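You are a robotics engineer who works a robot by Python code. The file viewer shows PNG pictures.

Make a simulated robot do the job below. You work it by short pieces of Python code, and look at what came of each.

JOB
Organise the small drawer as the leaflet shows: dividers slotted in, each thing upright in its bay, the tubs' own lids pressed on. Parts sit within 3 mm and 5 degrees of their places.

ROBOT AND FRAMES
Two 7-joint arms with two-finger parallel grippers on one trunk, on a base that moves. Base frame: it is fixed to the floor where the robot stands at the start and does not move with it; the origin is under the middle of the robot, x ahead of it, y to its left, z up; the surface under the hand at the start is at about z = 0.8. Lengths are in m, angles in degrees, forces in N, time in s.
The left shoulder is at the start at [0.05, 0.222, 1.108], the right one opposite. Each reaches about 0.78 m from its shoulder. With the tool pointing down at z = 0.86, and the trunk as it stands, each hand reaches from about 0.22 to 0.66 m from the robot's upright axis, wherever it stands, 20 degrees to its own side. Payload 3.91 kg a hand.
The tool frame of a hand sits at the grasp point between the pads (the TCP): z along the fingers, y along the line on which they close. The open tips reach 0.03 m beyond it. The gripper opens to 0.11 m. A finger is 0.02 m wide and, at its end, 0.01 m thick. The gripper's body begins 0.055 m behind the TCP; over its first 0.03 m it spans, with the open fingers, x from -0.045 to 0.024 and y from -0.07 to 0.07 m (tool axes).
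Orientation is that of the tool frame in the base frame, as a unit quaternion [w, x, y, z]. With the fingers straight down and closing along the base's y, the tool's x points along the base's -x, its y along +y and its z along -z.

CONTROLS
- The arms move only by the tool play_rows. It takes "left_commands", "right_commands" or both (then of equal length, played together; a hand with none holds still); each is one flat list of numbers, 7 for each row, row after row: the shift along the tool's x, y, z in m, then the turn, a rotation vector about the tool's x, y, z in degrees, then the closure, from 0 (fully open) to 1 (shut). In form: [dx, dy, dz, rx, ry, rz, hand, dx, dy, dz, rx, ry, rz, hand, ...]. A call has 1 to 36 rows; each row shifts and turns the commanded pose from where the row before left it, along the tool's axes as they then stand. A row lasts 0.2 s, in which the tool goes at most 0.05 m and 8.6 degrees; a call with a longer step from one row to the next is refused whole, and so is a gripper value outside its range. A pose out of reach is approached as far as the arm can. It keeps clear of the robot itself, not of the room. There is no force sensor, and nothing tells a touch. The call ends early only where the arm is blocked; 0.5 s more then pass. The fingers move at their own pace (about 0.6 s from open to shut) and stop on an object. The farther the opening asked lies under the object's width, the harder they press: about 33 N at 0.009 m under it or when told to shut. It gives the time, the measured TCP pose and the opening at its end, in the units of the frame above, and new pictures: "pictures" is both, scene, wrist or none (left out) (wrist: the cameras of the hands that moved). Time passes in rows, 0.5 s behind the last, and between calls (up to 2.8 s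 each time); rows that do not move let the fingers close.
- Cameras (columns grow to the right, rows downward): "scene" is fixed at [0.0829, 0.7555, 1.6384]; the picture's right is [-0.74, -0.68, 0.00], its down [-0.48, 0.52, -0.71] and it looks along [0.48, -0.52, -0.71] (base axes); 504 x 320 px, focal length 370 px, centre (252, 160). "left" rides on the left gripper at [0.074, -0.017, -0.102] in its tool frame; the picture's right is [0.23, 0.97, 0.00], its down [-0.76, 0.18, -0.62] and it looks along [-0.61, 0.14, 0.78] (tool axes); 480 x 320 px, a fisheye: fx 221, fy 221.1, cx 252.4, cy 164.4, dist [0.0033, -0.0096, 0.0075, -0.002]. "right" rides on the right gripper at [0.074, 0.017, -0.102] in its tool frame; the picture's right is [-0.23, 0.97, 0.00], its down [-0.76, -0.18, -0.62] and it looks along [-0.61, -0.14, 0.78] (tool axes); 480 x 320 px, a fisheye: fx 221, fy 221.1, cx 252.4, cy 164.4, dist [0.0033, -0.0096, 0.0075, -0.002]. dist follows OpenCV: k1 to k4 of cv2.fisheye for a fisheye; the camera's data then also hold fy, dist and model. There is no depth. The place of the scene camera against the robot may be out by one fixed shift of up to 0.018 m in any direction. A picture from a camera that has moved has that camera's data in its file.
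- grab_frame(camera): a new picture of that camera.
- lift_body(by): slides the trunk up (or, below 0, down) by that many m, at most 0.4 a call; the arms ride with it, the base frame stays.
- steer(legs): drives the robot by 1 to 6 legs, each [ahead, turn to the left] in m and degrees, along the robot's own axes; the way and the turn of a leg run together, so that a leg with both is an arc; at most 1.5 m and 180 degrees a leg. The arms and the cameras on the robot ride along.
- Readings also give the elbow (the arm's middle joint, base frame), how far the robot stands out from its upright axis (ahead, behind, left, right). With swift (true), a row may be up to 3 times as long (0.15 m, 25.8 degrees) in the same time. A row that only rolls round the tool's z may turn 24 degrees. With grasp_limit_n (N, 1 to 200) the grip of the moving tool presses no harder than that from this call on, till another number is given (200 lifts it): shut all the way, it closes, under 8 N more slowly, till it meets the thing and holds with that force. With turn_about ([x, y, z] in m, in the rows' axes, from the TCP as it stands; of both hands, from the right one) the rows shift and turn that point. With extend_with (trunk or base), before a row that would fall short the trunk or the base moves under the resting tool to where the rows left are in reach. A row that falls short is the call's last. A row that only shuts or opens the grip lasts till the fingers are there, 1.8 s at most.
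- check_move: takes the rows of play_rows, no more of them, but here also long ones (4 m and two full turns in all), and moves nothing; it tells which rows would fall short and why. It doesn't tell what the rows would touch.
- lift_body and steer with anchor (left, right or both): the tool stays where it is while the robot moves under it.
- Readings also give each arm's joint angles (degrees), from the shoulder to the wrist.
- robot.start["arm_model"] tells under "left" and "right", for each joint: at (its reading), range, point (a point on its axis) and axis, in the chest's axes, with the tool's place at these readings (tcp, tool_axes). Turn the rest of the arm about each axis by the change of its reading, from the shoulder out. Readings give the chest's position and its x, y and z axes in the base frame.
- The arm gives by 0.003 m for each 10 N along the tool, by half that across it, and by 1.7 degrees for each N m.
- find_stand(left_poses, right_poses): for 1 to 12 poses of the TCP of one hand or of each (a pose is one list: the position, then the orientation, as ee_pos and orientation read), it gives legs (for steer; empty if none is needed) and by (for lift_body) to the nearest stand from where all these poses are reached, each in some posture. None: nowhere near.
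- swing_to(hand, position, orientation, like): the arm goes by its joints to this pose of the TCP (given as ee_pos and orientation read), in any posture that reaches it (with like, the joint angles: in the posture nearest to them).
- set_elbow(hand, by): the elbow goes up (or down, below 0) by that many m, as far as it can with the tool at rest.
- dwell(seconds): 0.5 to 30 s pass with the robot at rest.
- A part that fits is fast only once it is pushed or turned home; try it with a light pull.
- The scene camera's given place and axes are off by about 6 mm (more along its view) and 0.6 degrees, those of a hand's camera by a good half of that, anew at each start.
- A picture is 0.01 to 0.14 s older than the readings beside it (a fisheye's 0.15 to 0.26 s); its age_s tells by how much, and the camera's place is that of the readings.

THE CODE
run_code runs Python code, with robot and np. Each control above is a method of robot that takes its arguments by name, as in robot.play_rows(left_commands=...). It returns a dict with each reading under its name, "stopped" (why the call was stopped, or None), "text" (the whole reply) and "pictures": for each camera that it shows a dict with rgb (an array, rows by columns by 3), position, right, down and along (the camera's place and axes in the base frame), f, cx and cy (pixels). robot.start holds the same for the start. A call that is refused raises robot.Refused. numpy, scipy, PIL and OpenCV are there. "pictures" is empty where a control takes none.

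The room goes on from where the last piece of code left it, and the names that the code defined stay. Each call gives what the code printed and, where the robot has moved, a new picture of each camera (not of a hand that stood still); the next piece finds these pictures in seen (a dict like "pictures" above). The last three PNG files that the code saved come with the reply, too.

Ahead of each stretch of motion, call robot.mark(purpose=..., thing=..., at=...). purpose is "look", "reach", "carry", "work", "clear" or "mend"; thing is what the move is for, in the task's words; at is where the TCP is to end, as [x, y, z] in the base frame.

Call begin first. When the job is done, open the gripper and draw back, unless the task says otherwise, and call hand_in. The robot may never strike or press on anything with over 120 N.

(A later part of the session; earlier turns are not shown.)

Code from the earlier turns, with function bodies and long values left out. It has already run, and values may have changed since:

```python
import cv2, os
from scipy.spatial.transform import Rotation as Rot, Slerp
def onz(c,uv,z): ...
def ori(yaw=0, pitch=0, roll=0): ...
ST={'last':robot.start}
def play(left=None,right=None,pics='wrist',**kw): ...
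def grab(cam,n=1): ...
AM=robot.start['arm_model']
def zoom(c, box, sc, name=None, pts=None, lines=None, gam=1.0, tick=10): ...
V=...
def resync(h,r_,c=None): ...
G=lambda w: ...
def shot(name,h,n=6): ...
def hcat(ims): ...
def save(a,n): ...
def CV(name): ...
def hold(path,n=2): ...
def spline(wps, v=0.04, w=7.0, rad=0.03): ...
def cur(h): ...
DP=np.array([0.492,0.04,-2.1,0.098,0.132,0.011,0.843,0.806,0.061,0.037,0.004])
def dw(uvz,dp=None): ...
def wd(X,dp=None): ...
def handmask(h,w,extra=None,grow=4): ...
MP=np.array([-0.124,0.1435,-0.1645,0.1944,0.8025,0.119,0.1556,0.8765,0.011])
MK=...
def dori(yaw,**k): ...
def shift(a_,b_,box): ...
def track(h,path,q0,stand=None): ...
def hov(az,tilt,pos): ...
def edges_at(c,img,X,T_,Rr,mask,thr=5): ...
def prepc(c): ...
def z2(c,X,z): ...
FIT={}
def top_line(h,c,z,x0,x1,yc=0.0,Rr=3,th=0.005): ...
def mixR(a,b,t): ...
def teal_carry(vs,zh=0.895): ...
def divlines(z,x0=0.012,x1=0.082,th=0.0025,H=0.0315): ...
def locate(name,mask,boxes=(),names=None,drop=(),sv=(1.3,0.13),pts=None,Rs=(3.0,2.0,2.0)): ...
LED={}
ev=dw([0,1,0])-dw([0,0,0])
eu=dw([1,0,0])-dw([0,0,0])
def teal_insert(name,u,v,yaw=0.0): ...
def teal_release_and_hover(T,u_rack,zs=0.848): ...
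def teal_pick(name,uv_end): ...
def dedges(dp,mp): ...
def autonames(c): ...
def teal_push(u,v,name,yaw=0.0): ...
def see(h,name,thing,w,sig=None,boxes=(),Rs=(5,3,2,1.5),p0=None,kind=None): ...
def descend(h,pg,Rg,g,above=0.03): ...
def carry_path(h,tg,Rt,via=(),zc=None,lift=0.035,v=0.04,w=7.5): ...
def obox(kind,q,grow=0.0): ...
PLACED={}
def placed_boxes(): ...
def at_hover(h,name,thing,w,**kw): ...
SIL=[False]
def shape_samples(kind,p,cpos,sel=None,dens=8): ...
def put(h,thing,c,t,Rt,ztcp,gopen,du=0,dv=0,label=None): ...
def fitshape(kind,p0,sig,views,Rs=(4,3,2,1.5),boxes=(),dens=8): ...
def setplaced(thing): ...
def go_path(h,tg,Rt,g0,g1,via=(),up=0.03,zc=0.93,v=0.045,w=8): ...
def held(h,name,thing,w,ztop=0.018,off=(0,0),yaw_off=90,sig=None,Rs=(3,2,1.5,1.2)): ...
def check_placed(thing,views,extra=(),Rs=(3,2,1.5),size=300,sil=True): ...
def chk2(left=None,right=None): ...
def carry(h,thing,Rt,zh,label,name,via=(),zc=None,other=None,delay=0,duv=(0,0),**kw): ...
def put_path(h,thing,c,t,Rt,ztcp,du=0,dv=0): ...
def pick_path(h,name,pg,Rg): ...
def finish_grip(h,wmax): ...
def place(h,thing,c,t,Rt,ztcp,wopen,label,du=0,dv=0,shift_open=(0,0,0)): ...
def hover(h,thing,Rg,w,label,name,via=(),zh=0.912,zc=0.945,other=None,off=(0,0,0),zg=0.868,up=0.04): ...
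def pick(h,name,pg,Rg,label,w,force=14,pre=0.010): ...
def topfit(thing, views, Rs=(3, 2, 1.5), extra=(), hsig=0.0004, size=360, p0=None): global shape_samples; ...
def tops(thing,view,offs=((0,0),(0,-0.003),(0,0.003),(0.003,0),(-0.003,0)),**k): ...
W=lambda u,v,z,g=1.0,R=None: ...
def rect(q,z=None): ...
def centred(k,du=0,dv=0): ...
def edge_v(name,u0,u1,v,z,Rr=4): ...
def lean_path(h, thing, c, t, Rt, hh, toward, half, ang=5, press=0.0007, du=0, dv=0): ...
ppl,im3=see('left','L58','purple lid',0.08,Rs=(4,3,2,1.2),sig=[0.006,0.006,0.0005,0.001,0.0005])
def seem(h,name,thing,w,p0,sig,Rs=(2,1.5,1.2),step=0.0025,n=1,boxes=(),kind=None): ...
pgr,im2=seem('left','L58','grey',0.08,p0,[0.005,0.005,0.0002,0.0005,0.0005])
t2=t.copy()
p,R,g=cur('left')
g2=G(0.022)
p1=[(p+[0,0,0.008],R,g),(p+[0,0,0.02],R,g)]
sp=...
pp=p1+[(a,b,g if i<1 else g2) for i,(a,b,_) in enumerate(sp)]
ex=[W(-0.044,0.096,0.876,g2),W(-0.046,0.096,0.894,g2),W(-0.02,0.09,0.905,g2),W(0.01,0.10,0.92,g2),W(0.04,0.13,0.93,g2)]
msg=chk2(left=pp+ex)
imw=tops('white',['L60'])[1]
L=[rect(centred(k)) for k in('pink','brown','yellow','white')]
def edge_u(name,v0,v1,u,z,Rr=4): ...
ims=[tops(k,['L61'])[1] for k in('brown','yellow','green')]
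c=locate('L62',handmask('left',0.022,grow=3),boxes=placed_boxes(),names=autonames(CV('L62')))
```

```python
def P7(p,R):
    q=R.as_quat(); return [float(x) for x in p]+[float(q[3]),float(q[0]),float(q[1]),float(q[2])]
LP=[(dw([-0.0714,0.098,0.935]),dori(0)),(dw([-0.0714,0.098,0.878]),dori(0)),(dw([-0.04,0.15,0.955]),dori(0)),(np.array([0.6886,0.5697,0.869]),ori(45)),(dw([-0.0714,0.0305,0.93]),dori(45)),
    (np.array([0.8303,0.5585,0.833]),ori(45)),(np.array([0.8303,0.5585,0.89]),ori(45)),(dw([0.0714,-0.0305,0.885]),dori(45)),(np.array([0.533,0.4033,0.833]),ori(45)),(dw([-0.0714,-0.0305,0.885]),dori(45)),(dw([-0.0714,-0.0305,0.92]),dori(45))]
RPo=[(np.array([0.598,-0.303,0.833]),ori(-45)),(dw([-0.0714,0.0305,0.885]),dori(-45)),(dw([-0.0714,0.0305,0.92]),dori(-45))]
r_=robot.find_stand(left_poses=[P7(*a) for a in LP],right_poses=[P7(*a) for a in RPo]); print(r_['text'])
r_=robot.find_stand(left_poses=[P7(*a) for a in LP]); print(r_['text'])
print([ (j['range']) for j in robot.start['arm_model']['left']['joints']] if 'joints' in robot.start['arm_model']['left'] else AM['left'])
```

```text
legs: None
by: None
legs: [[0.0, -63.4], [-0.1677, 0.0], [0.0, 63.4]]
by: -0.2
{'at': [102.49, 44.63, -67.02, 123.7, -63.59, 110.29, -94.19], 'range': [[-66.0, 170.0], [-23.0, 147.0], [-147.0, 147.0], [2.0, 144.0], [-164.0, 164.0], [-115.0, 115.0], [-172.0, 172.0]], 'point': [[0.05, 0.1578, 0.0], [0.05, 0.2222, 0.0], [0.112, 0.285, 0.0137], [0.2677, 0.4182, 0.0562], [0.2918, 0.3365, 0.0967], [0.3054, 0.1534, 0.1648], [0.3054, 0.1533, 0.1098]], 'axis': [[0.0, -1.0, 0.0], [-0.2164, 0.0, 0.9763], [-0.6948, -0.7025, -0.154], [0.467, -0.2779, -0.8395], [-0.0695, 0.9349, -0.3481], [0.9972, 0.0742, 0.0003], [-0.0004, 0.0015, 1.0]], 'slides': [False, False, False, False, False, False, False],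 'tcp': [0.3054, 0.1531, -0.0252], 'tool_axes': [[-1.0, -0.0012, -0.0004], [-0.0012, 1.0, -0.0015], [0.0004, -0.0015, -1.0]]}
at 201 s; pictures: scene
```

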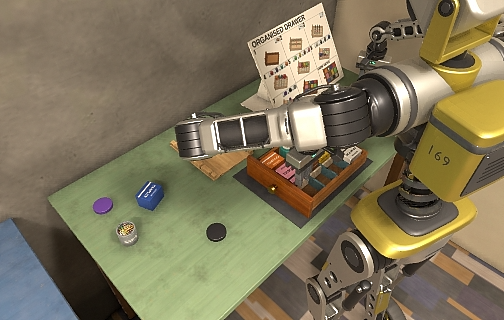

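```python
BC=np.array([0.1892,0.0836,0]); rotb=lambda p,a:BC+Rot.from_euler('z',a,degrees=True).apply(np.array(p)-BC)
ST2=(0.1892,0.0836,-8.1,0.1255); fb=FIT['blue']; gb=G(0.08)
# model check of the blue carry from the turned stand
test=spline([(np.array([fb[0],fb[1],0.87]),ori(19.7),1),(np.array([0.62,0.33,0.96]),ori(12),1),(dw([-0.02,0.16,0.96]),dori(3),1),(dw([-0.0714,0.098,0.945]),dori(0),1),(dw([-0.0714,0.098,0.926]),dori(0),1)],v=0.04)
print(track('left',test,[50,70,-80,100,-95,65,-70],ST2))
hvb=rotb([fb[0],fb[1],0.914],-12); Rb=ori(fb[2]-12)
p1=[W(-0.0455,0.0965,0.879,g2),W(-0.046,0.0965,0.894,g2)]
sp=spline([p1[-1],W(-0.02,0.09,0.906,g2),W(0.012,0.10,0.922,g2),W(0.06,0.135,0.93,g2),(np.array([0.70,0.255,0.93]),ori(4),g2),(hvb,Rb,g2)],v=0.045)
pl=p1+[(a,b,g2 if i<4 else gb) for i,(a,b,_) in enumerate(sp)]
print(len(pl),hvb)
res=carry('right','black',dori(-45),0.928,'black tub','R43',via=[(0.50,-0.25),(0.435,-0.05)],zc=0.948,other=pl,v=0.036)
c,q,t=at_hover('right','R43','black',0.047,ztop=0.022)
```

```text
(array([  58.,   35.,  -91.,  138., -122.,   96.,  -73.]), np.float64(0.0001))
13 [0.8158 0.3283 0.914 ]
18 every row is in reach
left t 204.8 pos [0.8154, 0.3283, 0.918] err mm [-0.4 -0.   4. ] rot err [0.34 0.02 0.12] w 0.0795 j [73.0, 56.2, -87.2, 63.3, -93.8, 75.8, -144.7]
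right t 204.8 pos [0.4219, 0.0133, 0.93] err mm [ 0.4 -0.7  2. ] rot err [ 0.57 -0.12 -0.12] w 0.0469 j [81.5, 9.3, -107.5, 121.1, -107.3, 78.1, -37.9]
R43 cam-derived minus cmd (mm) [ 0.  -2.4  2. ] rot [-27.27 -34.04  98.99]
black held: top centre in tool (mm) [ 0.3  0.2 22.3]  size [0.0234 0.0458] [(66, 0.18)]
R43 d [ 0.39 -0.89 -1.66  0.02  0.12  0.03] sd [0.46 0.52 0.52] {'oF': (12, 0.4), 'oN': (28, 0.5), 'oR': (1, -0.0), 'iN': (24, -0.3), 'cN+0': (2, 0.2), 'cN+2': (10, -0.3), 'cN+3': (6, -0.2), 't1+': (13, -0.0), 't1-': (31, -0.0), 't2+': (31, -0.2), 't2-': (11, -0.0)} 
  TCP in drawer [-0.0717 -0.0302  0.9302] yaw -44.90 tilt [ 0.51 -0.08]
  top centre in drawer [-0.0717 -0.0297  0.9079] bay (-0.0714, -0.0305)
at 205 s; pictures: scene, right, left, a.png
```

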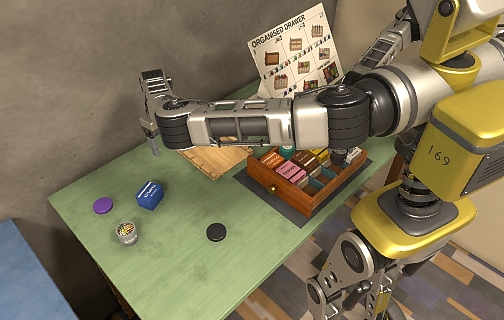

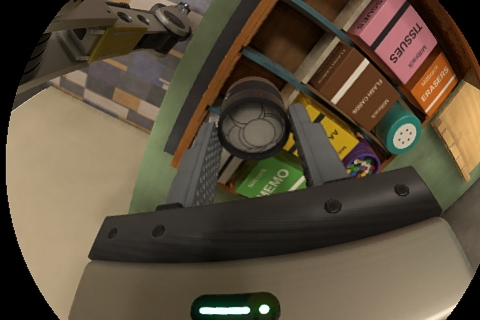

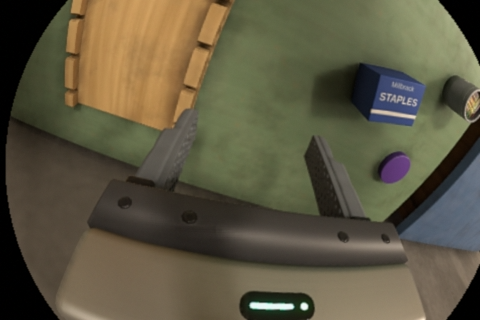

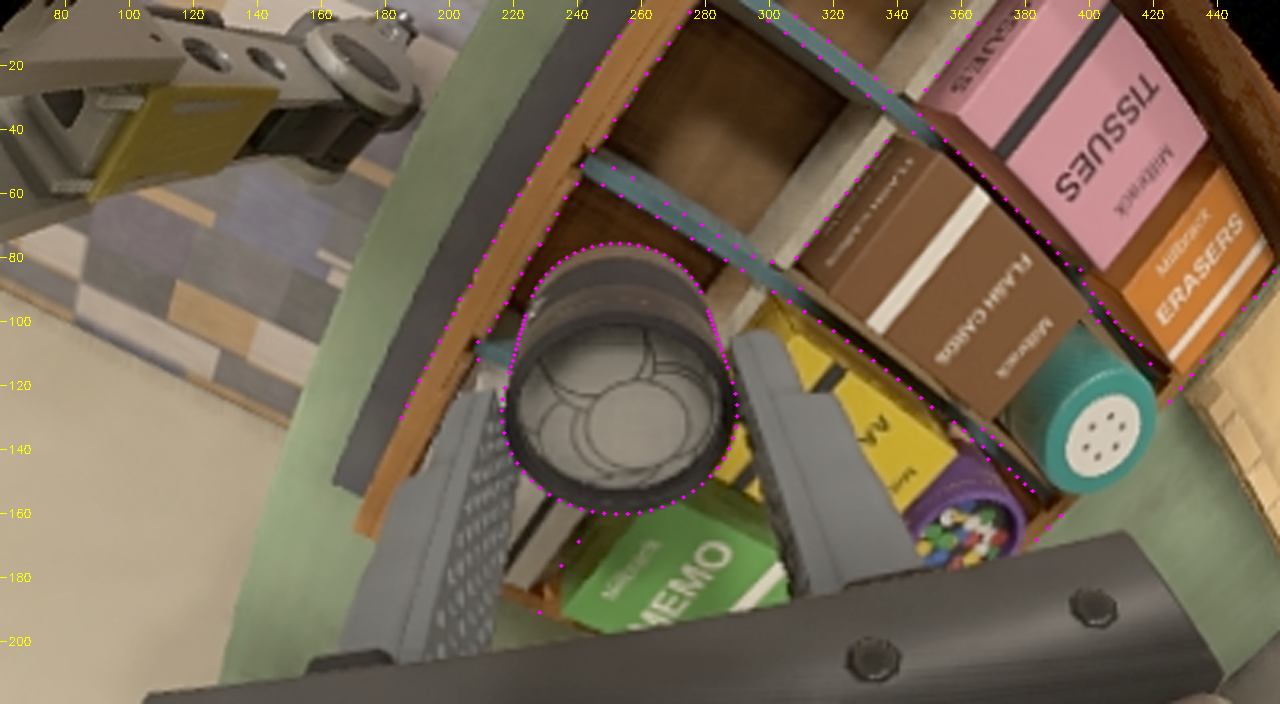

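```python
hb=[obox('cyl',q,0.002)]
ims=[tops(k,['R43'],extra=hb,size=300)[1] for k in('pink','brown','yellow','teal')]; save(hcat(ims),'b.png')
res=place('right','black',c,t,dori(-45),0.8779,0.0515,'black tub')
p,R,g=cur('right')
r_=play(right=hold([(p+[0,0,0.006],R,g),(p+[0,0,0.022],R,g),(p+[0,0,0.04],R,g)],1),pics=None); shot('R44','right')
c=locate('R44',handmask('right',0.0515),boxes=placed_boxes(),names=autonames(CV('R44')))
ims=[tops(k,['R44'],size=300)[1] for k in('black','pink','brown','yellow')]; save(hcat(ims),'a.png')
```

```text
pink ['R43'] off bay (mm) [ 1.  -0.7] +- [0.3 0.2] yaw -0.1 top 0.8569 [(41, 0.07)]
brown ['R43'] off bay (mm) [ 1.4 -1.5] +- [0.3 0.3] yaw 0.1 top 0.8620 [(38, 0.14)]
yellow ['R43'] off bay (mm) [2.5 1.5] +- [0.9 0.4] yaw 0.6 top 0.8608 [(9, 0.09)]
teal ['R43'] off bay (mm) [1.5 1.2] +- [0.5 0.2]  top 0.8650 [(48, 0.16)]
adopt: shift [-0.3  0.3  2.2] rot [ 0.51 -0.08  0.1 ]
right t 206.5 pos [0.4226, 0.0129, 0.8812] err mm [ 1.  -0.7  3.3] rot err [-0.14 -0.31 -0.12] w 0.0469 j [76.5, 7.8, -113.0, 115.9, -113.8, 74.7, -38.6]
right t 207.1 pos [0.4234, 0.0134, 0.8779] err mm [ 1.8 -0.2  0. ] rot err [-0.24 -0.27 -0.12] w 0.0519 j [76.2, 7.8, -113.3, 115.5, -114.1, 74.5, -38.7]
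right t 208.1 pos [0.4217, 0.0119, 0.9195] err mm [ 0.1 -1.7  1.6] rot err [-0.09 -0.21 -0.12] w 0.0519 j [81.0, 8.5, -109.5, 119.8, -108.7, 77.0, -37.6]
R44 cam-derived minus cmd (mm) [-0.7 -1.2  2.2] rot [-27.59 -34.88  98.91]
R44 d [ 0.24 -1.77 -0.21 -0.04  0.05 -0.01] sd [0.43 0.51 0.51] {'oF': (10, 0.8), 'oN': (27, 1.1), 'oR': (2, 2.3), 'iN': (23, 0.8), 'cN+0': (5, -0.7), 'cN+1': (4, -0.5), 'cN+2': (10, -0.7), 'cN+3': (6, -0.6), 't0+': (2, 0.6), 't0-': (5, 0.8), 't1+': (9, -0.6), 't1-': (31, -0.7), 't2+': (30, -0.1), 't2-': (12, 0.0)} 
  TCP in drawer [-0.0722 -0.0313  0.9197] yaw -45.08 tilt [-0.33 -0.24]
black ['R44'] off bay (mm) [ 0.6 -2.2] +- [0.2 0.2]  top 0.8560 [(46, 0.18)]
pink ['R44'] off bay (mm) [ 1.7 -0.2] +- [0.3 0.2] yaw -0.1 top 0.8572 [(41, 0.26)]
brown ['R44'] off bay (mm) [-2.7  2.1] +- [0.3 0.3] yaw -0.3 top 0.8617 [(35, 0.27)]
yellow ['R44'] off bay (mm) [-1.9  0. ] +- [0.5 0.4] yaw 1.5 top 0.8608 [(12, 0.18)]
at 208 s; pictures: scene, right, b.png, a.png
```

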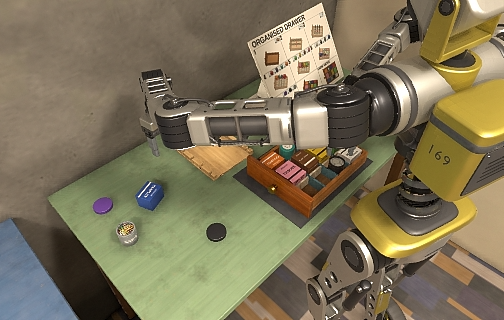

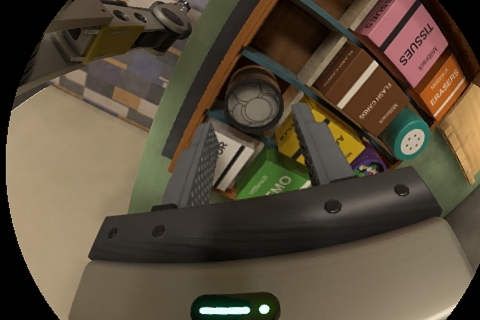

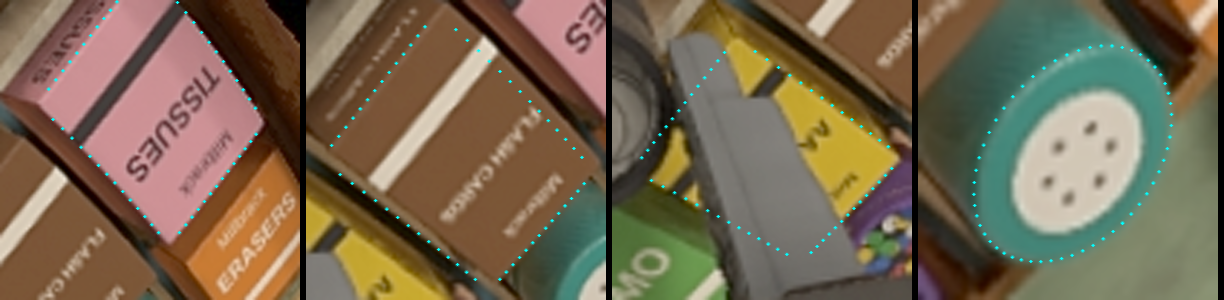

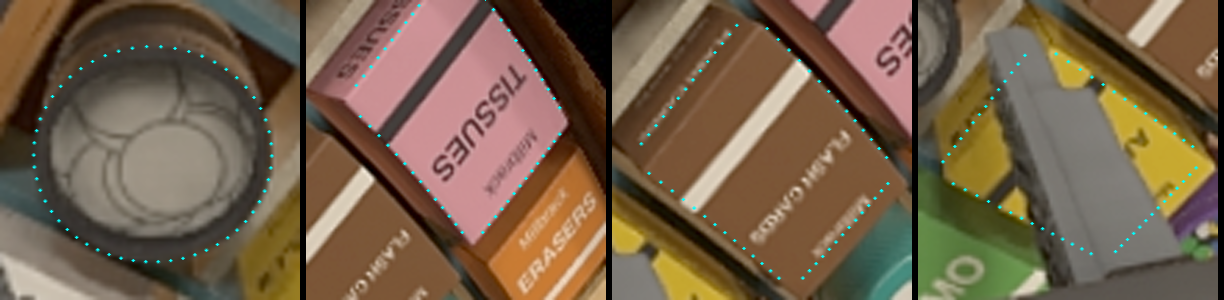

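```python
shot('R45','right',8); print(shift(V['R44'][1],V['R45'][1],(200,0,440,160)))
c=locate('R45',handmask('right',0.0515),boxes=placed_boxes(),names=autonames(CV('R45')),drop=('oR',),sv=(2,0.15))
def circ(q,z=None,n=40):
    z=q[3]+q[4] if z is None else z; an=np.linspace(0,2*np.pi,n); return np.c_[q[0]+q[2]*np.cos(an),q[1]+q[2]*np.sin(an),np.full(n,z)]
E=dedges(DP,MP)
L=[rect(centred(k)) for k in('pink','brown','yellow','white','green','orange')]+[circ(centred(k)) for k in('black','teal','purple')]
save(zoom(c,(160,0,460,200),4.2,gam=0.7,lines=L,pts=np.vstack([o[:,1:3] for o in LED['R45'].values()]),tick=20),'a.png')
save(zoom(c,(160,0,460,200),4.2,gam=0.7,lines=[E[k] for k in LED['R45']],tick=20),'b.png')
```

```text
R45 cam-derived minus cmd (mm) [-0.7 -1.2  2.2] rot [-27.59 -34.88  98.91]
(array([-0.,  0.], dtype=float32), 1.0)
R45 d [ 0.19 -2.71  1.38  0.05  0.22  0.1 ] sd [0.56 0.54 0.49] {'oF': (11, 1.3), 'oN': (27, 0.5), 'iN': (24, 0.3), 'cN+0': (7, -0.4), 'cN+1': (4, -0.2), 'cN+2': (10, -0.5), 'cN+3': (6, -0.5), 't0+': (2, 1.6), 't0-': (7, -0.3), 't1+': (14, -0.1), 't1-': (32, -0.1), 't2+': (29, -0.1), 't2-': (12, 0.1)} 
  TCP in drawer [-0.0718 -0.0313  0.9178] yaw -45.06 tilt [-0.16 -0.38]
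at 208 s; pictures: a.png, b.png
```

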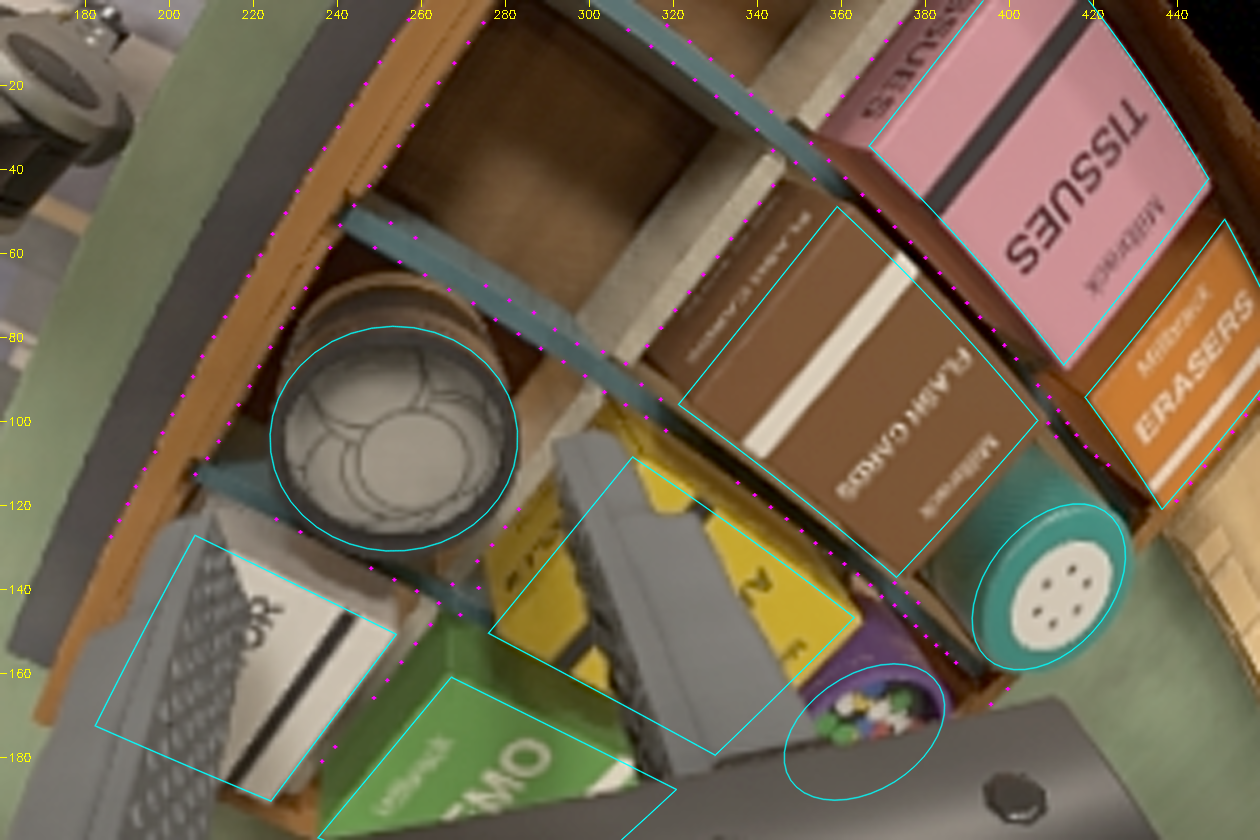

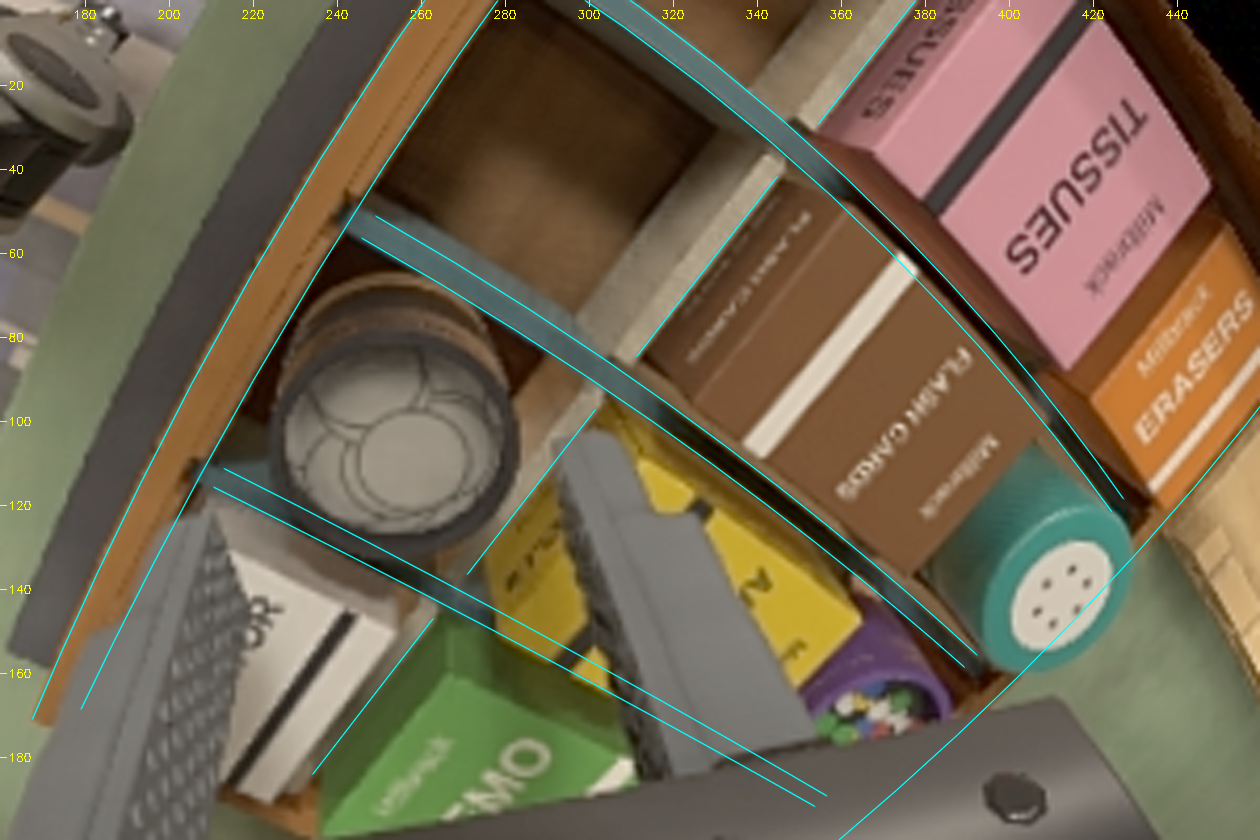

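```python
robot.mark(purpose='reach',thing='blue box',at=[fb[0],fb[1],0.868])
r_=robot.steer(legs=[[0.0,12.0]]); ST['last']=r_; print(r_['text'])
cl=grab('left',6); cr=grab('right',6)
resync('left',r_,cl); resync('right',r_,cr); V['L63']=('left',cl); V['R46']=('right',cr)
SIL[0]=False; pbl_,im=see('left','L63','blue',0.08,sig=[0.005,0.005,2,0.0003,0.0003,0.002,0.0015]); SIL[0]=True
c=locate('R46',handmask('right',0.0515),boxes=placed_boxes(),names=autonames(CV('R46')),drop=('oR',),sv=(2,0.15),Rs=(4,3,2,2))
save(im,'a.png'); save(zoom(c,(130,0,460,220),3.8,gam=0.7,lines=L,pts=np.vstack([o[:,1:3] for o in LED['R46'].values()]),tick=20),'b.png')
```

```text
t: 209.4
left_ee_pos: [0.7494, 0.4531, 0.9172]
left_orientation: [0.0, -0.172, 0.985, 0.004]
left_width: 0.0795
left_joint angles: [72.8, 56.1, -87.1, 63.2, -93.8, 75.6, -144.7]
left_elbow: [0.4781, 0.5051, 1.1822]
right_ee_pos: [0.4328, 0.0624, 0.9184]
right_orientation: [0.002, 0.303, 0.953, -0.002]
right_width: 0.0519
right_joint angles: [80.9, 8.4, -109.5, 119.7, -108.7, 77.0, -37.7]
right_elbow: [0.4964, -0.206, 1.1793]
trunk travel left (down, up): [-0.476, 0.006]
robot x, y, heading: [0.1933, 0.0815, -8.3]
stands out: [0.551, 0.293, 0.517, 0.315]
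chest position: [0.1898, 0.0835, 1.2347]
chest axes: [[0.9902, -0.1394, -0.0001], [0.1394, 0.9902, 0.0001], [0.0, -0.0001, 1.0]]
blue [ 0.7529  0.4492 19.3548  0.0477  0.0597  0.044   0.8012] was [ 0.7513  0.4532 19.6731  0.0477  0.0597  0.0437  0.8014] [(84, 0.14)]
R46 d [ 1.21 -1.65  0.31  0.03  0.1  -0.1 ] sd [0.51 0.53 0.57] {'oF': (6, 0.0), 'bN': (41, 0.0), 'iN': (47, 0.1), 'cN+1': (7, -0.1), 'cN+2': (6, -0.1), 'cN+3': (13, 0.1), 't1+': (9, -0.5), 't1-': (12, 0.0), 't2-': (12, -0.1)} 
  TCP in drawer [-0.0638  0.0205  0.9182] yaw -32.79 tilt [-0.22 -0.33]
at 209 s; pictures: scene, right, left, a.png, b.png
```

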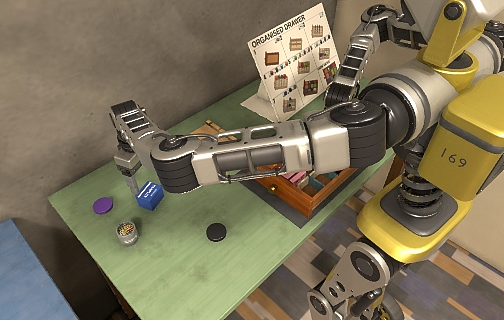

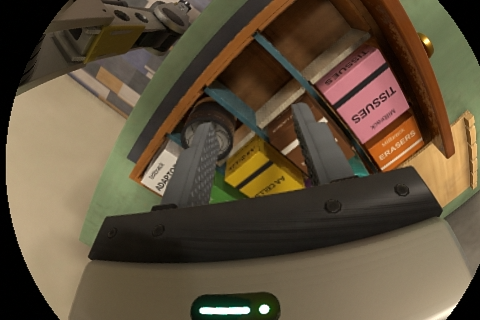

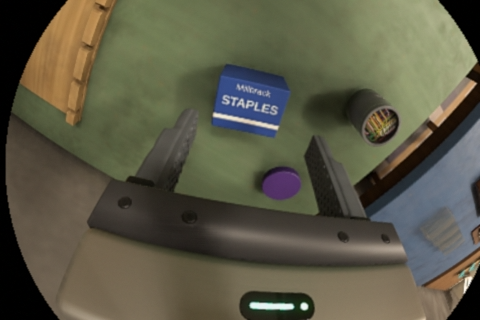

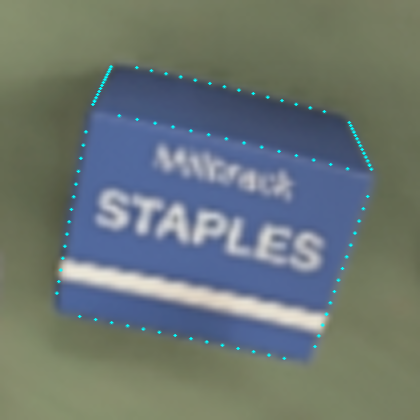

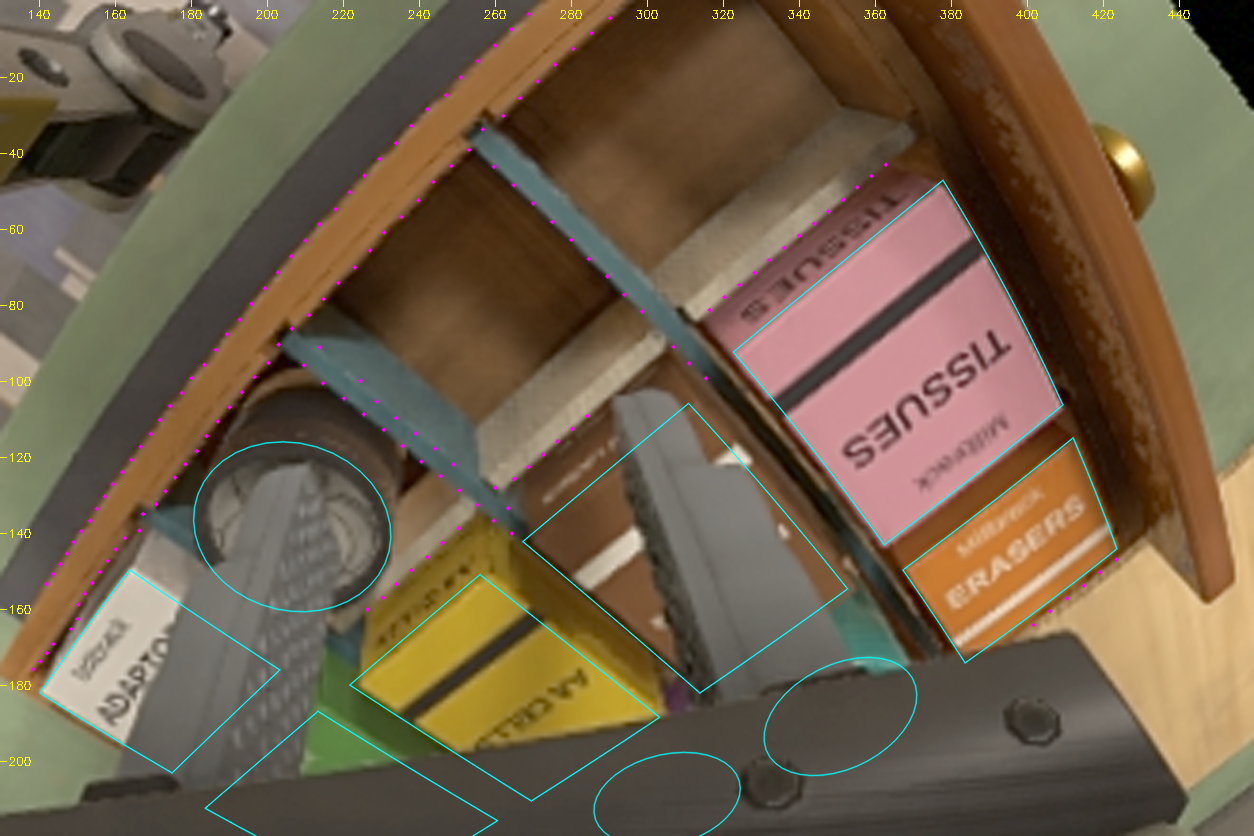

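```python
STAND=(0.1895,0.0835,-8.1,0.1265)
c_=CV('R42'); print(onz(c_,np.array([[362.,149],[378,80],[392,10]]),0.801))
for n in ('L59','L60'):
    p0=np.array([0.5979,-0.3033,0.0256,0.01,0.8013]); pgl,im=seem('left',n,'grey lid',0.06,p0,[0.006,0.006,0.0002,0.0005,0.0003],Rs=(3,2,1.5))
p0=np.array([0.533,0.4033,0.0256,0.01,0.8013]); pbl2,im2=seem('left','L62','black lid',0.022,p0,[0.006,0.006,0.0002,0.0005,0.0003],Rs=(3,2,1.5))
ppl,im3=seem('left','L63','purple lid',0.08,ppl,[0.006,0.006,0.0005,0.001,0.0005],Rs=(3,2,1.5))
pgr2,im4=seem('left','L63','grey',0.08,pgr,[0.005,0.005,0.0002,0.0005,0.0005])
save(hcat([cv2.resize(i,(310,310)) for i in(im,im2,im3,im4)]),'a.png')
```

```text
[[ 0.7072 -0.4807  0.801 ]
 [ 0.7003 -0.3886  0.801 ]
 [ 0.7008 -0.3087  0.801 ]]
grey lid 0.028 [ 0.5923 -0.2953  0.0256  0.0099  0.8013] [(52, 0.05)]
grey lid 0.035 [ 0.5922 -0.2953  0.0256  0.0099  0.8013] [(51, 0.06)]
grey lid 0.035 [ 0.5922 -0.2953  0.0256  0.0099  0.8013] [(51, 0.06)]
grey lid 0.022 [ 0.5931 -0.2965  0.0256  0.01    0.8013] [(53, 0.04)]
grey lid 0.033 [ 0.5931 -0.2965  0.0256  0.01    0.8013] [(54, 0.06)]
grey lid 0.033 [ 0.5931 -0.2964  0.0256  0.0101  0.8013] [(54, 0.06)]
black lid 0.025 [0.532  0.402  0.0256 0.0102 0.8013] [(60, 0.05)]
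black lid 0.025 [0.532  0.402  0.0256 0.0102 0.8013] [(60, 0.05)]
black lid 0.025 [0.5321 0.402  0.0257 0.0102 0.8013] [(60, 0.05)]
purple lid 0.03 [0.836  0.5537 0.0259 0.0105 0.8013] [(60, 0.06)]
purple lid 0.034 [0.836  0.5536 0.026  0.0105 0.8013] [(60, 0.07)]
purple lid 0.034 [0.8357 0.554  0.0258 0.0104 0.8013] [(60, 0.07)]
grey 0.095 [0.6913 0.5664 0.0231 0.0449 0.8005] [(72, 0.23)]
grey 0.097 [0.6912 0.5668 0.0233 0.0454 0.8007] [(67, 0.22)]
grey 0.104 [0.6907 0.5673 0.0231 0.0452 0.8006] [(54, 0.19)]
at 209 s; pictures: a.png
```

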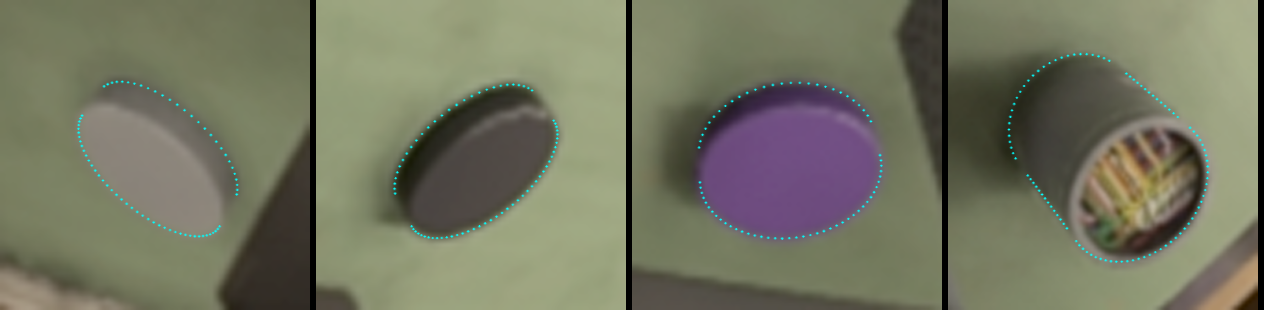

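```python
FIT['blue']=pbl_; FIT['grey']=np.array([0.690,0.568,0.0233,0.046,0.801]); FIT['purple lid']=np.array([0.834,0.556,0.0257,0.0103,0.801]); FIT['black lid']=np.array([0.532,0.402,0.0257,0.0103,0.801]); FIT['grey lid']=np.array([0.595,-0.299,0.0257,0.0103,0.801])
res=pick('left','L63',[pbl_[0],pbl_[1],pbl_[6]+pbl_[5]+0.03-0.0075],ori(pbl_[2]),'blue box',0.0597,force=18)
p,R,g=cur('right'); hv=np.array([0.595,-0.299,0.885]); RL=ori(-47); gl=G(0.072)
sp=spline([(p,R,g),(np.array([0.455,-0.05,0.922]),ori(-39),g),(np.array([0.52,-0.19,0.92]),ori(-44),g),(hv+[-0.008,0.012,0.012],RL,g),(hv,RL,g)],v=0.04)
pr=[(a,b,g if i<2 else gl) for i,(a,b,_) in enumerate(sp)]
res=carry('left','blue',dori(0),0.928,'blue box','L64',via=[(0.62,0.32),(0.50,0.195),(0.432,0.146)],zc=0.958,other=pr,v=0.034)
shot('R47','right')
c,q,t=at_hover('left','L64','blue',0.06,ztop=0.022,yaw_off=0)
```

```text
adopt: shift [ 0.8 -0.1  0.2] rot [ 0.01 -0.02 -0.02]
left t 210.7 pos [0.7521, 0.4501, 0.8686] err mm [-0.8  0.9  1. ] rot err [0.11 0.02 0.1 ] w 0.0694 j [67.5, 51.8, -87.4, 56.6, -93.4, 69.7, -147.5]
left t 211.7 pos [0.7518, 0.4506, 0.8686] err mm [-1.1  1.4  1. ] rot err [ 0.13 -0.09  0.1 ] w 0.0597 j [67.5, 51.9, -87.4, 56.6, -93.5, 69.7, -147.4]
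19 every row is in reach
left t 216.3 pos [0.4277, 0.1429, 0.9286] err mm [1.1 0.5 0.6] rot err [-0.46  0.01  0.32] w 0.0597 j [66.2, 34.6, -98.2, 138.0, -119.4, 90.1, -69.3]
right t 216.3 pos [0.5941, -0.2991, 0.8853] err mm [-0.9 -0.1  0.3] rot err [-0.05 -0.11  0.33] w 0.0717 j [87.2, 54.3, -116.5, 89.2, -91.5, 61.1, -105.6]
L64 cam-derived minus cmd (mm) [-0.5  0.4 -1. ] rot [-32.2  -25.85  73.5 ]
R47 cam-derived minus cmd (mm) [-0.5 -1.1  0.3] rot [-27.62 -34.48  98.49]
blue held: top centre in tool (mm) [ 0.9 -0.6 21.9] yaw off -0.10 size [0.0477 0.059  0.0441] [(55, 0.17)]
L64 d [ 1.05  1.1  -1.41 -0.02 -0.07 -0.08] sd [0.55 0.57 0.75] {'oR': (5, 0.4), 'bN': (45, -0.1), 'iN': (50, 0.0), 'cF+0': (1, 1.4), 'cN+0': (7, 1.0), 'cN+1': (7, -0.8), 'cN+2': (3, -0.9), 't0-': (2, -0.4), 't1+': (8, 0.5), 't1-': (11, -0.4), 't2+': (1, -0.1), 't2-': (3, -0.4)} 
  TCP in drawer [-0.0722  0.0988  0.9286] yaw 0.10 tilt [-0.41  0.03]
  top centre in drawer [-0.0731  0.098   0.9068] bay (-0.0714, 0.098)
at 216 s; pictures: scene, right, left, a.png
```

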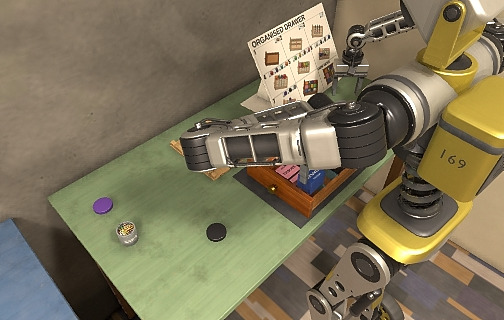

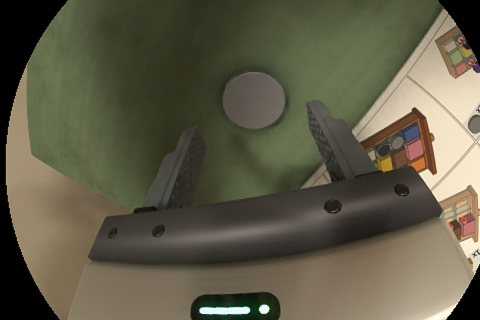

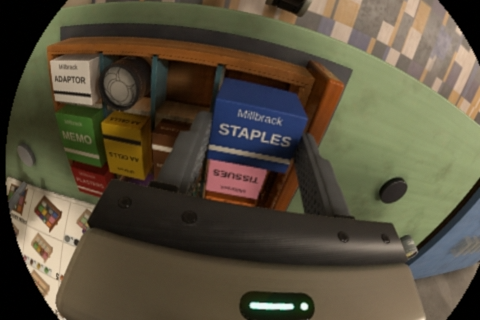

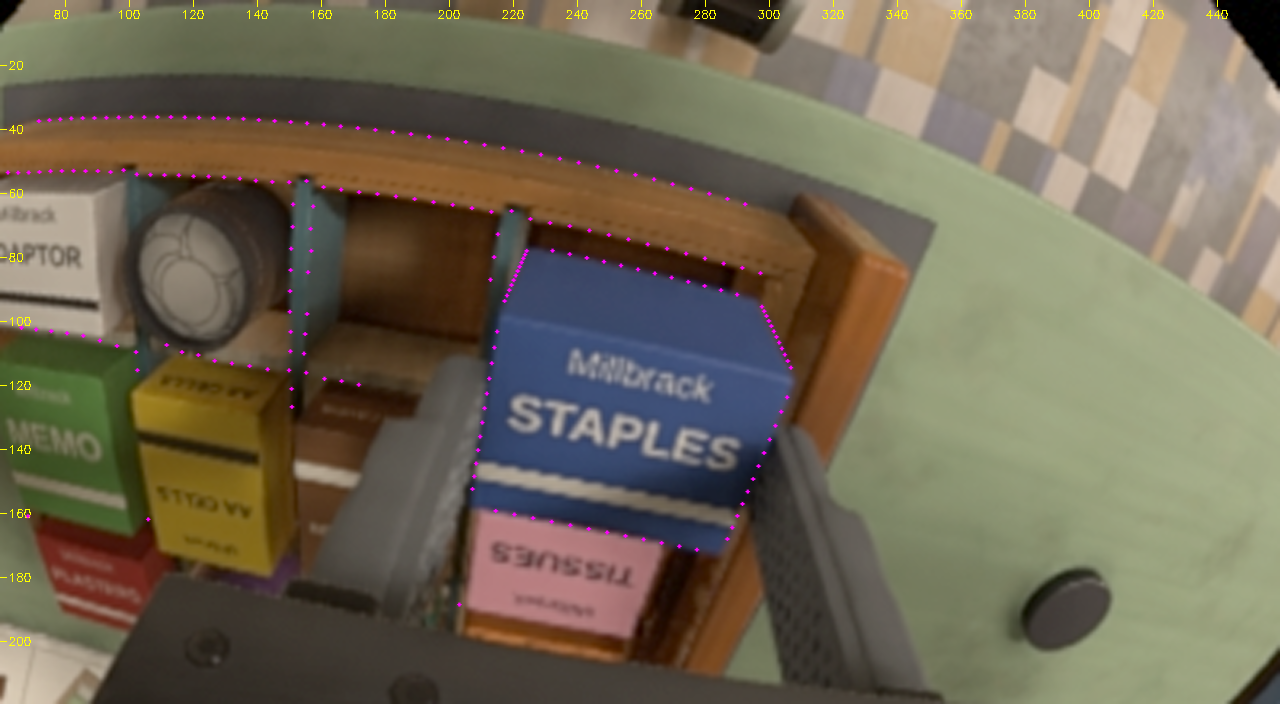

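```python
pgl,im=seem('right','R47','grey lid',0.072,FIT['grey lid'],[0.005,0.005,0.0004,0.0007,0.001],Rs=(3,2,1.5)); FIT['grey lid']=pgl
hb=[obox('box',q,0.002)]
ims=[tops(k,['L64'],extra=hb,size=300)[1] for k in('black','yellow','green')]; save(hcat([cv2.resize(im,(300,300))]+ims),'b.png')
res=place('left','blue',c,t,dori(0.1),0.8785,0.0636,'blue box',dv=-0.0007)
shot('L65','left'); c=locate('L65',handmask('left',0.0636),boxes=placed_boxes(),names=autonames(CV('L65')),drop=('oR',))
imb=tops('blue',['L65'])[1]
save(hcat([imb,zoom(c,(170,30,400,200),3.6,gam=0.7,lines=[rect(centred('blue'))],pts=np.vstack([o[:,1:3] for o in LED['L65'].values()]),tick=20)]),'a.png')
```

```text
grey lid 0.084 [ 0.5962 -0.3005  0.0261  0.0105  0.8015] [(49, 0.14)]
grey lid 0.106 [ 0.5962 -0.3006  0.0261  0.0104  0.8014] [(50, 0.18)]
grey lid 0.108 [ 0.5963 -0.3006  0.0261  0.0104  0.8014] [(52, 0.19)]
black ['L64'] off bay (mm) [ 1.3 -1. ] +- [0.3 0.4]  top 0.8559 [(39, 0.22)]
yellow ['L64'] off bay (mm) [-3.3  0.9] +- [0.4 0.4] yaw -0.6 top 0.8608 [(43, 0.35)]
green ['L64'] off bay (mm) [-1.1  2.3] +- [0.4 0.5] yaw -0.2 top 0.8604 [(47, 0.19)]
adopt: shift [-0.7  0.8  0.6] rot [-0.41  0.03  0.1 ]
left t 217.8 pos [0.4293, 0.1409, 0.8804] err mm [ 1.8 -1.4  1.9] rot err [ 0.23 -0.    0.22] w 0.0597 j [61.4, 33.9, -103.5, 131.8, -127.3, 85.7, -71.6]
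left t 218.5 pos [0.428, 0.1426, 0.8783] err mm [ 0.5  0.3 -0.2] rot err [ 0.23 -0.12  0.22] w 0.0637 j [61.3, 33.9, -103.6, 131.7, -127.5, 85.6, -71.6]
L65 cam-derived minus cmd (mm) [ 1.7 -0.9 -1.1] rot [-32.84 -25.64  73.79]
L65 d [ 1.43 -1.02  0.21  0.04  0.04 -0.03] sd [0.45 0.45 0.59] {'bN': (50, -0.1), 'iN': (49, 0.2), 'cN+0': (1, -0.2), 'cN+1': (1, -0.4), 'cN+2': (3, -0.4), 't0-': (1, 0.0), 't1+': (9, 0.4), 't1-': (12, 0.0), 't2+': (2, -0.0), 't2-': (2, -0.5)} 
  TCP in drawer [-0.0696  0.0989  0.8768] yaw 0.09 tilt [ 0.33 -0.09]
blue ['L65'] off bay (mm) [ 2.4 -3.1] +- [0.3 0.6] yaw 0.6 top 0.8539 [(26, 0.1)]
at 219 s; pictures: scene, left, b.png, a.png
```

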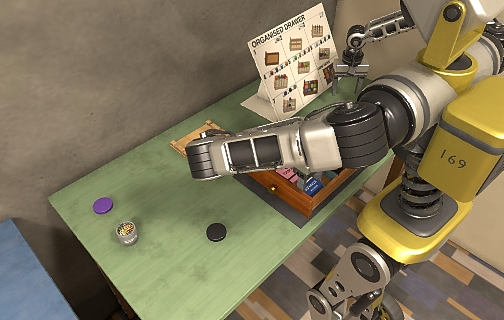

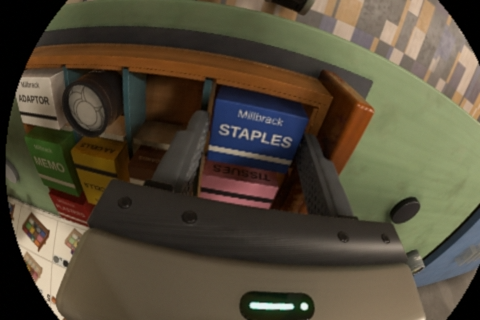

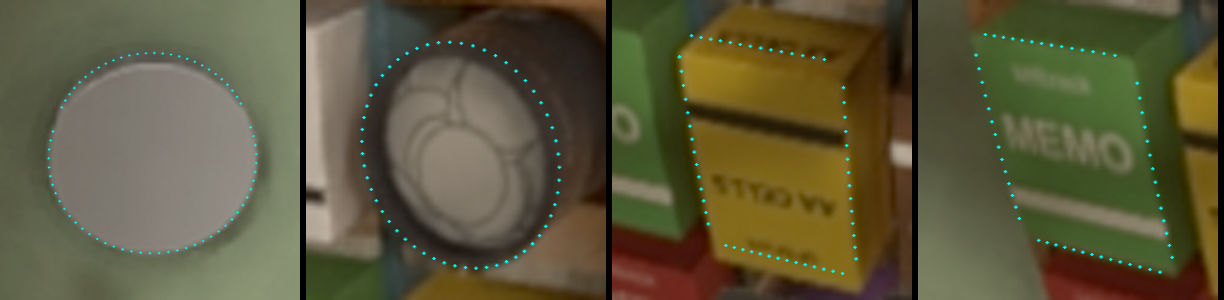

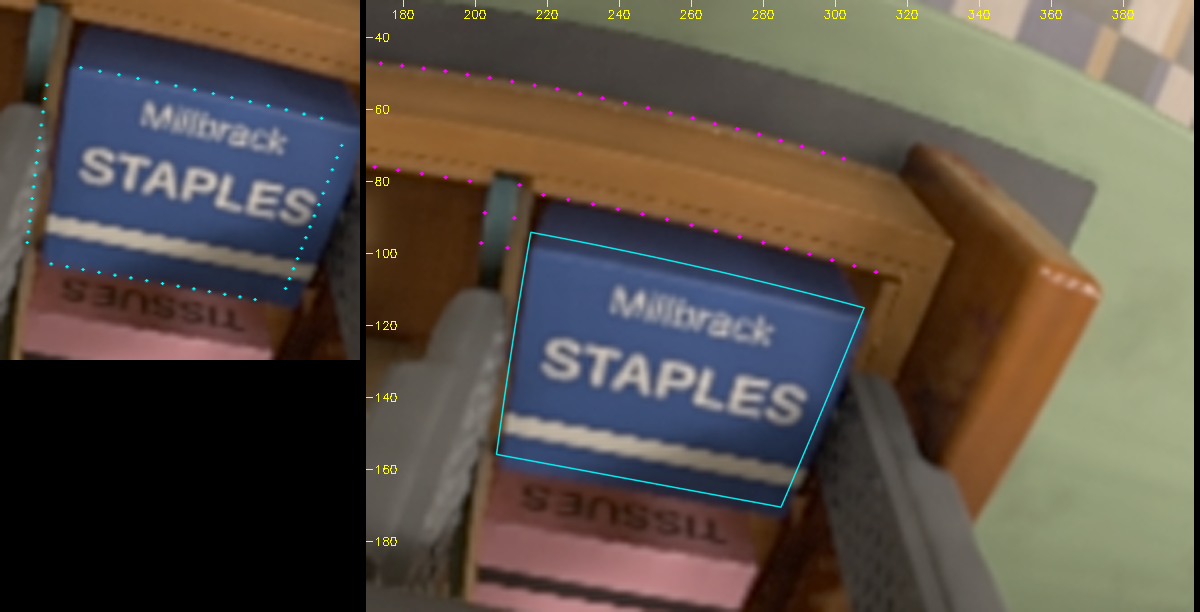

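```python
p,R,g=cur('left'); p2=p-0.0021*eu
robot.mark(purpose='mend',thing='blue box',at=list(p2))
r_=play(left=[(p,R,1.0)],pics=None,grasp_limit_n=16); finish_grip('left',0.0605)
r_=play(left=[(p2+[0,0,0.0005],R,1.0)],pics=None)
robot.mark(purpose='clear',thing='blue box',at=list(p2+[0,0,0.04]))
r_=play(left=[(p2+[0,0,0.0005],R,G(0.0636))],pics=None)
shot('L66','left'); c=locate('L66',handmask('left',0.0636),boxes=placed_boxes(),names=autonames(CV('L66')),drop=('oR',))
imb=tops('blue',['L66'],offs=((0,0),))[1]
save(hcat([imb,zoom(c,(170,30,400,200),3.6,gam=0.7,lines=[rect(centred('blue'))],pts=np.vstack([o[:,1:3] for o in LED['L66'].values()]),tick=20)]),'a.png')
```

```text
left t 219.3 pos [0.4276, 0.1422, 0.8784] err mm [ 0.1 -0.1 -0.1] rot err [ 0.23 -0.12  0.22] w 0.0596 j [61.3, 33.7, -103.6, 131.7, -127.5, 85.7, -71.5]
left t 219.9 pos [0.4263, 0.1416, 0.8784] err mm [ 0.9 -0.8 -0.6] rot err [ 0.23 -0.    0.22] w 0.0596 j [61.2, 33.7, -103.7, 132.1, -127.7, 85.9, -71.1]
left t 220.7 pos [0.4261, 0.1416, 0.8784] err mm [ 0.7 -0.8 -0.6] rot err [ 0.23 -0.    0.22] w 0.0635 j [61.2, 33.7, -103.7, 132.1, -127.7, 85.9, -71.1]
L66 cam-derived minus cmd (mm) [ 0.  -1.2 -0.6] rot [-32.77 -25.56  73.81]
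L66 d [ 1.47 -0.51  0.94  0.02  0.03  0.  ] sd [0.45 0.44 0.61] {'bN': (50, -0.1), 'iN': (49, 0.3), 'cN+0': (1, -0.1), 'cN+1': (1, -0.1), 'cN+2': (3, -0.5), 't0-': (1, -0.1), 't1+': (10, 0.2), 't1-': (12, -0.0), 't2+': (2, -0.2), 't2-': (2, -0.2)} 
  TCP in drawer [-0.0727  0.0988  0.8775] yaw 0.05 tilt [ 0.35 -0.02]
blue ['L66'] off bay (mm) [-0.4  1.3] +- [0.3 0.4] yaw 0.4 top 0.8540 [(28, 0.11)]
at 221 s; pictures: scene, a.png
```

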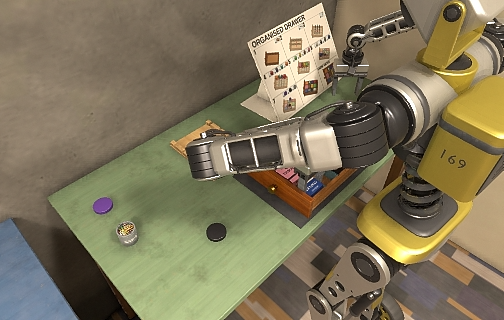

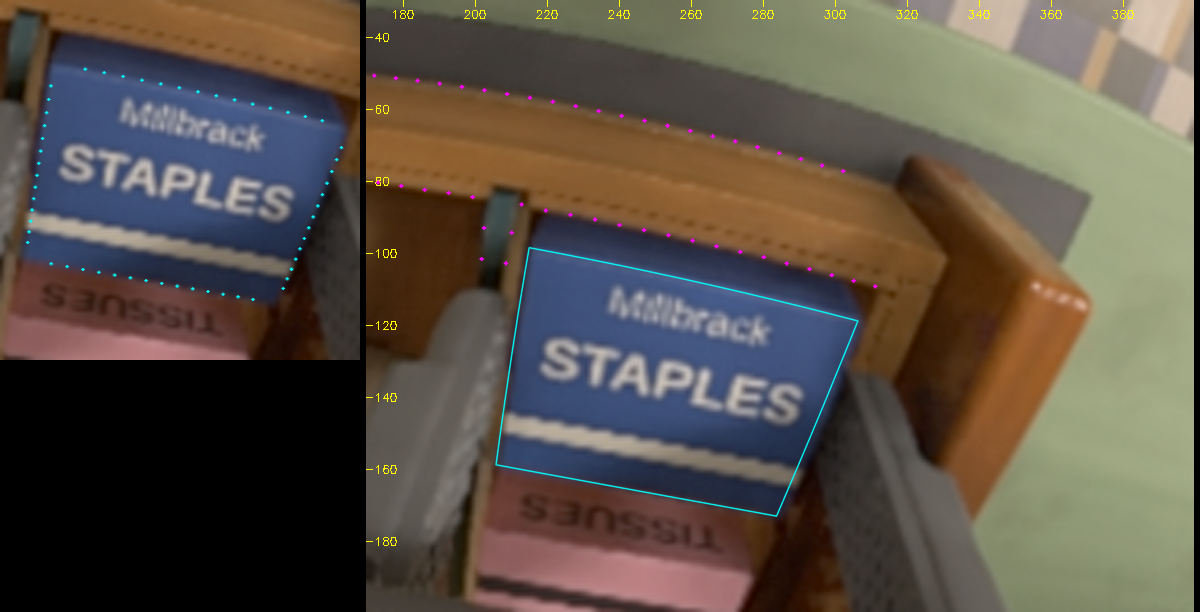

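```python
PLACED['blue']=centred('blue',-0.0003,0.0008)
p,R,g=cur('left'); fg=FIT['grey']; hv=np.array([fg[0],fg[1],0.914]); RG=ori(43); gg=G(0.068)
p1=[(p+[0,0,0.006],R,g),(p+[0,0,0.022],R,g)]
sp=spline([p1[-1],(p+[0.004,0,0.04],R,g),(np.array([0.50,0.195,0.93]),ori(6),g),(np.array([0.61,0.39,0.932]),ori(27),g),(hv+[-0.008,-0.018,0.01],ori(42),g),(hv,RG,g)],v=0.045,w=8)
pl=p1+[(a,b,g if i<3 else gg) for i,(a,b,_) in enumerate(sp)]
print([wd(a).round(3).tolist() for a,_,_ in pl[:6]])
msg=chk2(left=pl+[(hv-[0,0,0.045],RG,gg)]); print(len(pl),msg)
if 'every row' in msg:
    robot.mark(purpose='reach',thing='grey tub',at=[fg[0],fg[1],0.869])
    r_=play(left=hold(pl),pics=None); shot('L67','left')
    pgr,im=seem('left','L67','grey',0.068,fg,[0.005,0.005,0.0002,0.0005,0.0015])
    S=grab('scene',6); V['S67']=('scene',S); save(hcat([im,zoom(CV('S67'),(250,125,380,215),5,gam=0.8)]),'a.png')
```

```text
[[-0.073, 0.098, 0.885], [-0.073, 0.098, 0.901], [-0.064, 0.102, 0.92], [-0.031, 0.129, 0.925], [0.002, 0.157, 0.93], [0.022, 0.196, 0.93]]
15 every row is in reach
left t 224.2 pos [0.6907, 0.5689, 0.917] err mm [0.7 0.9 3. ] rot err [0.36 0.02 0.07] w 0.0676 j [68.8, 71.2, -86.2, 65.2, -89.7, 72.4, -135.2]
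L67 cam-derived minus cmd (mm) [ 0.4 -0.   2.4] rot [-32.93 -25.75  73.84]
grey 0.072 [0.6892 0.5703 0.0234 0.0461 0.8018] [(78, 0.19)]
grey 0.104 [0.69   0.57   0.0229 0.0454 0.7977] [(74, 0.26)]
grey 0.169 [0.6924 0.5716 0.0227 0.0455 0.7969] [(70, 0.4)]
at 224 s; pictures: scene, left, a.png
```

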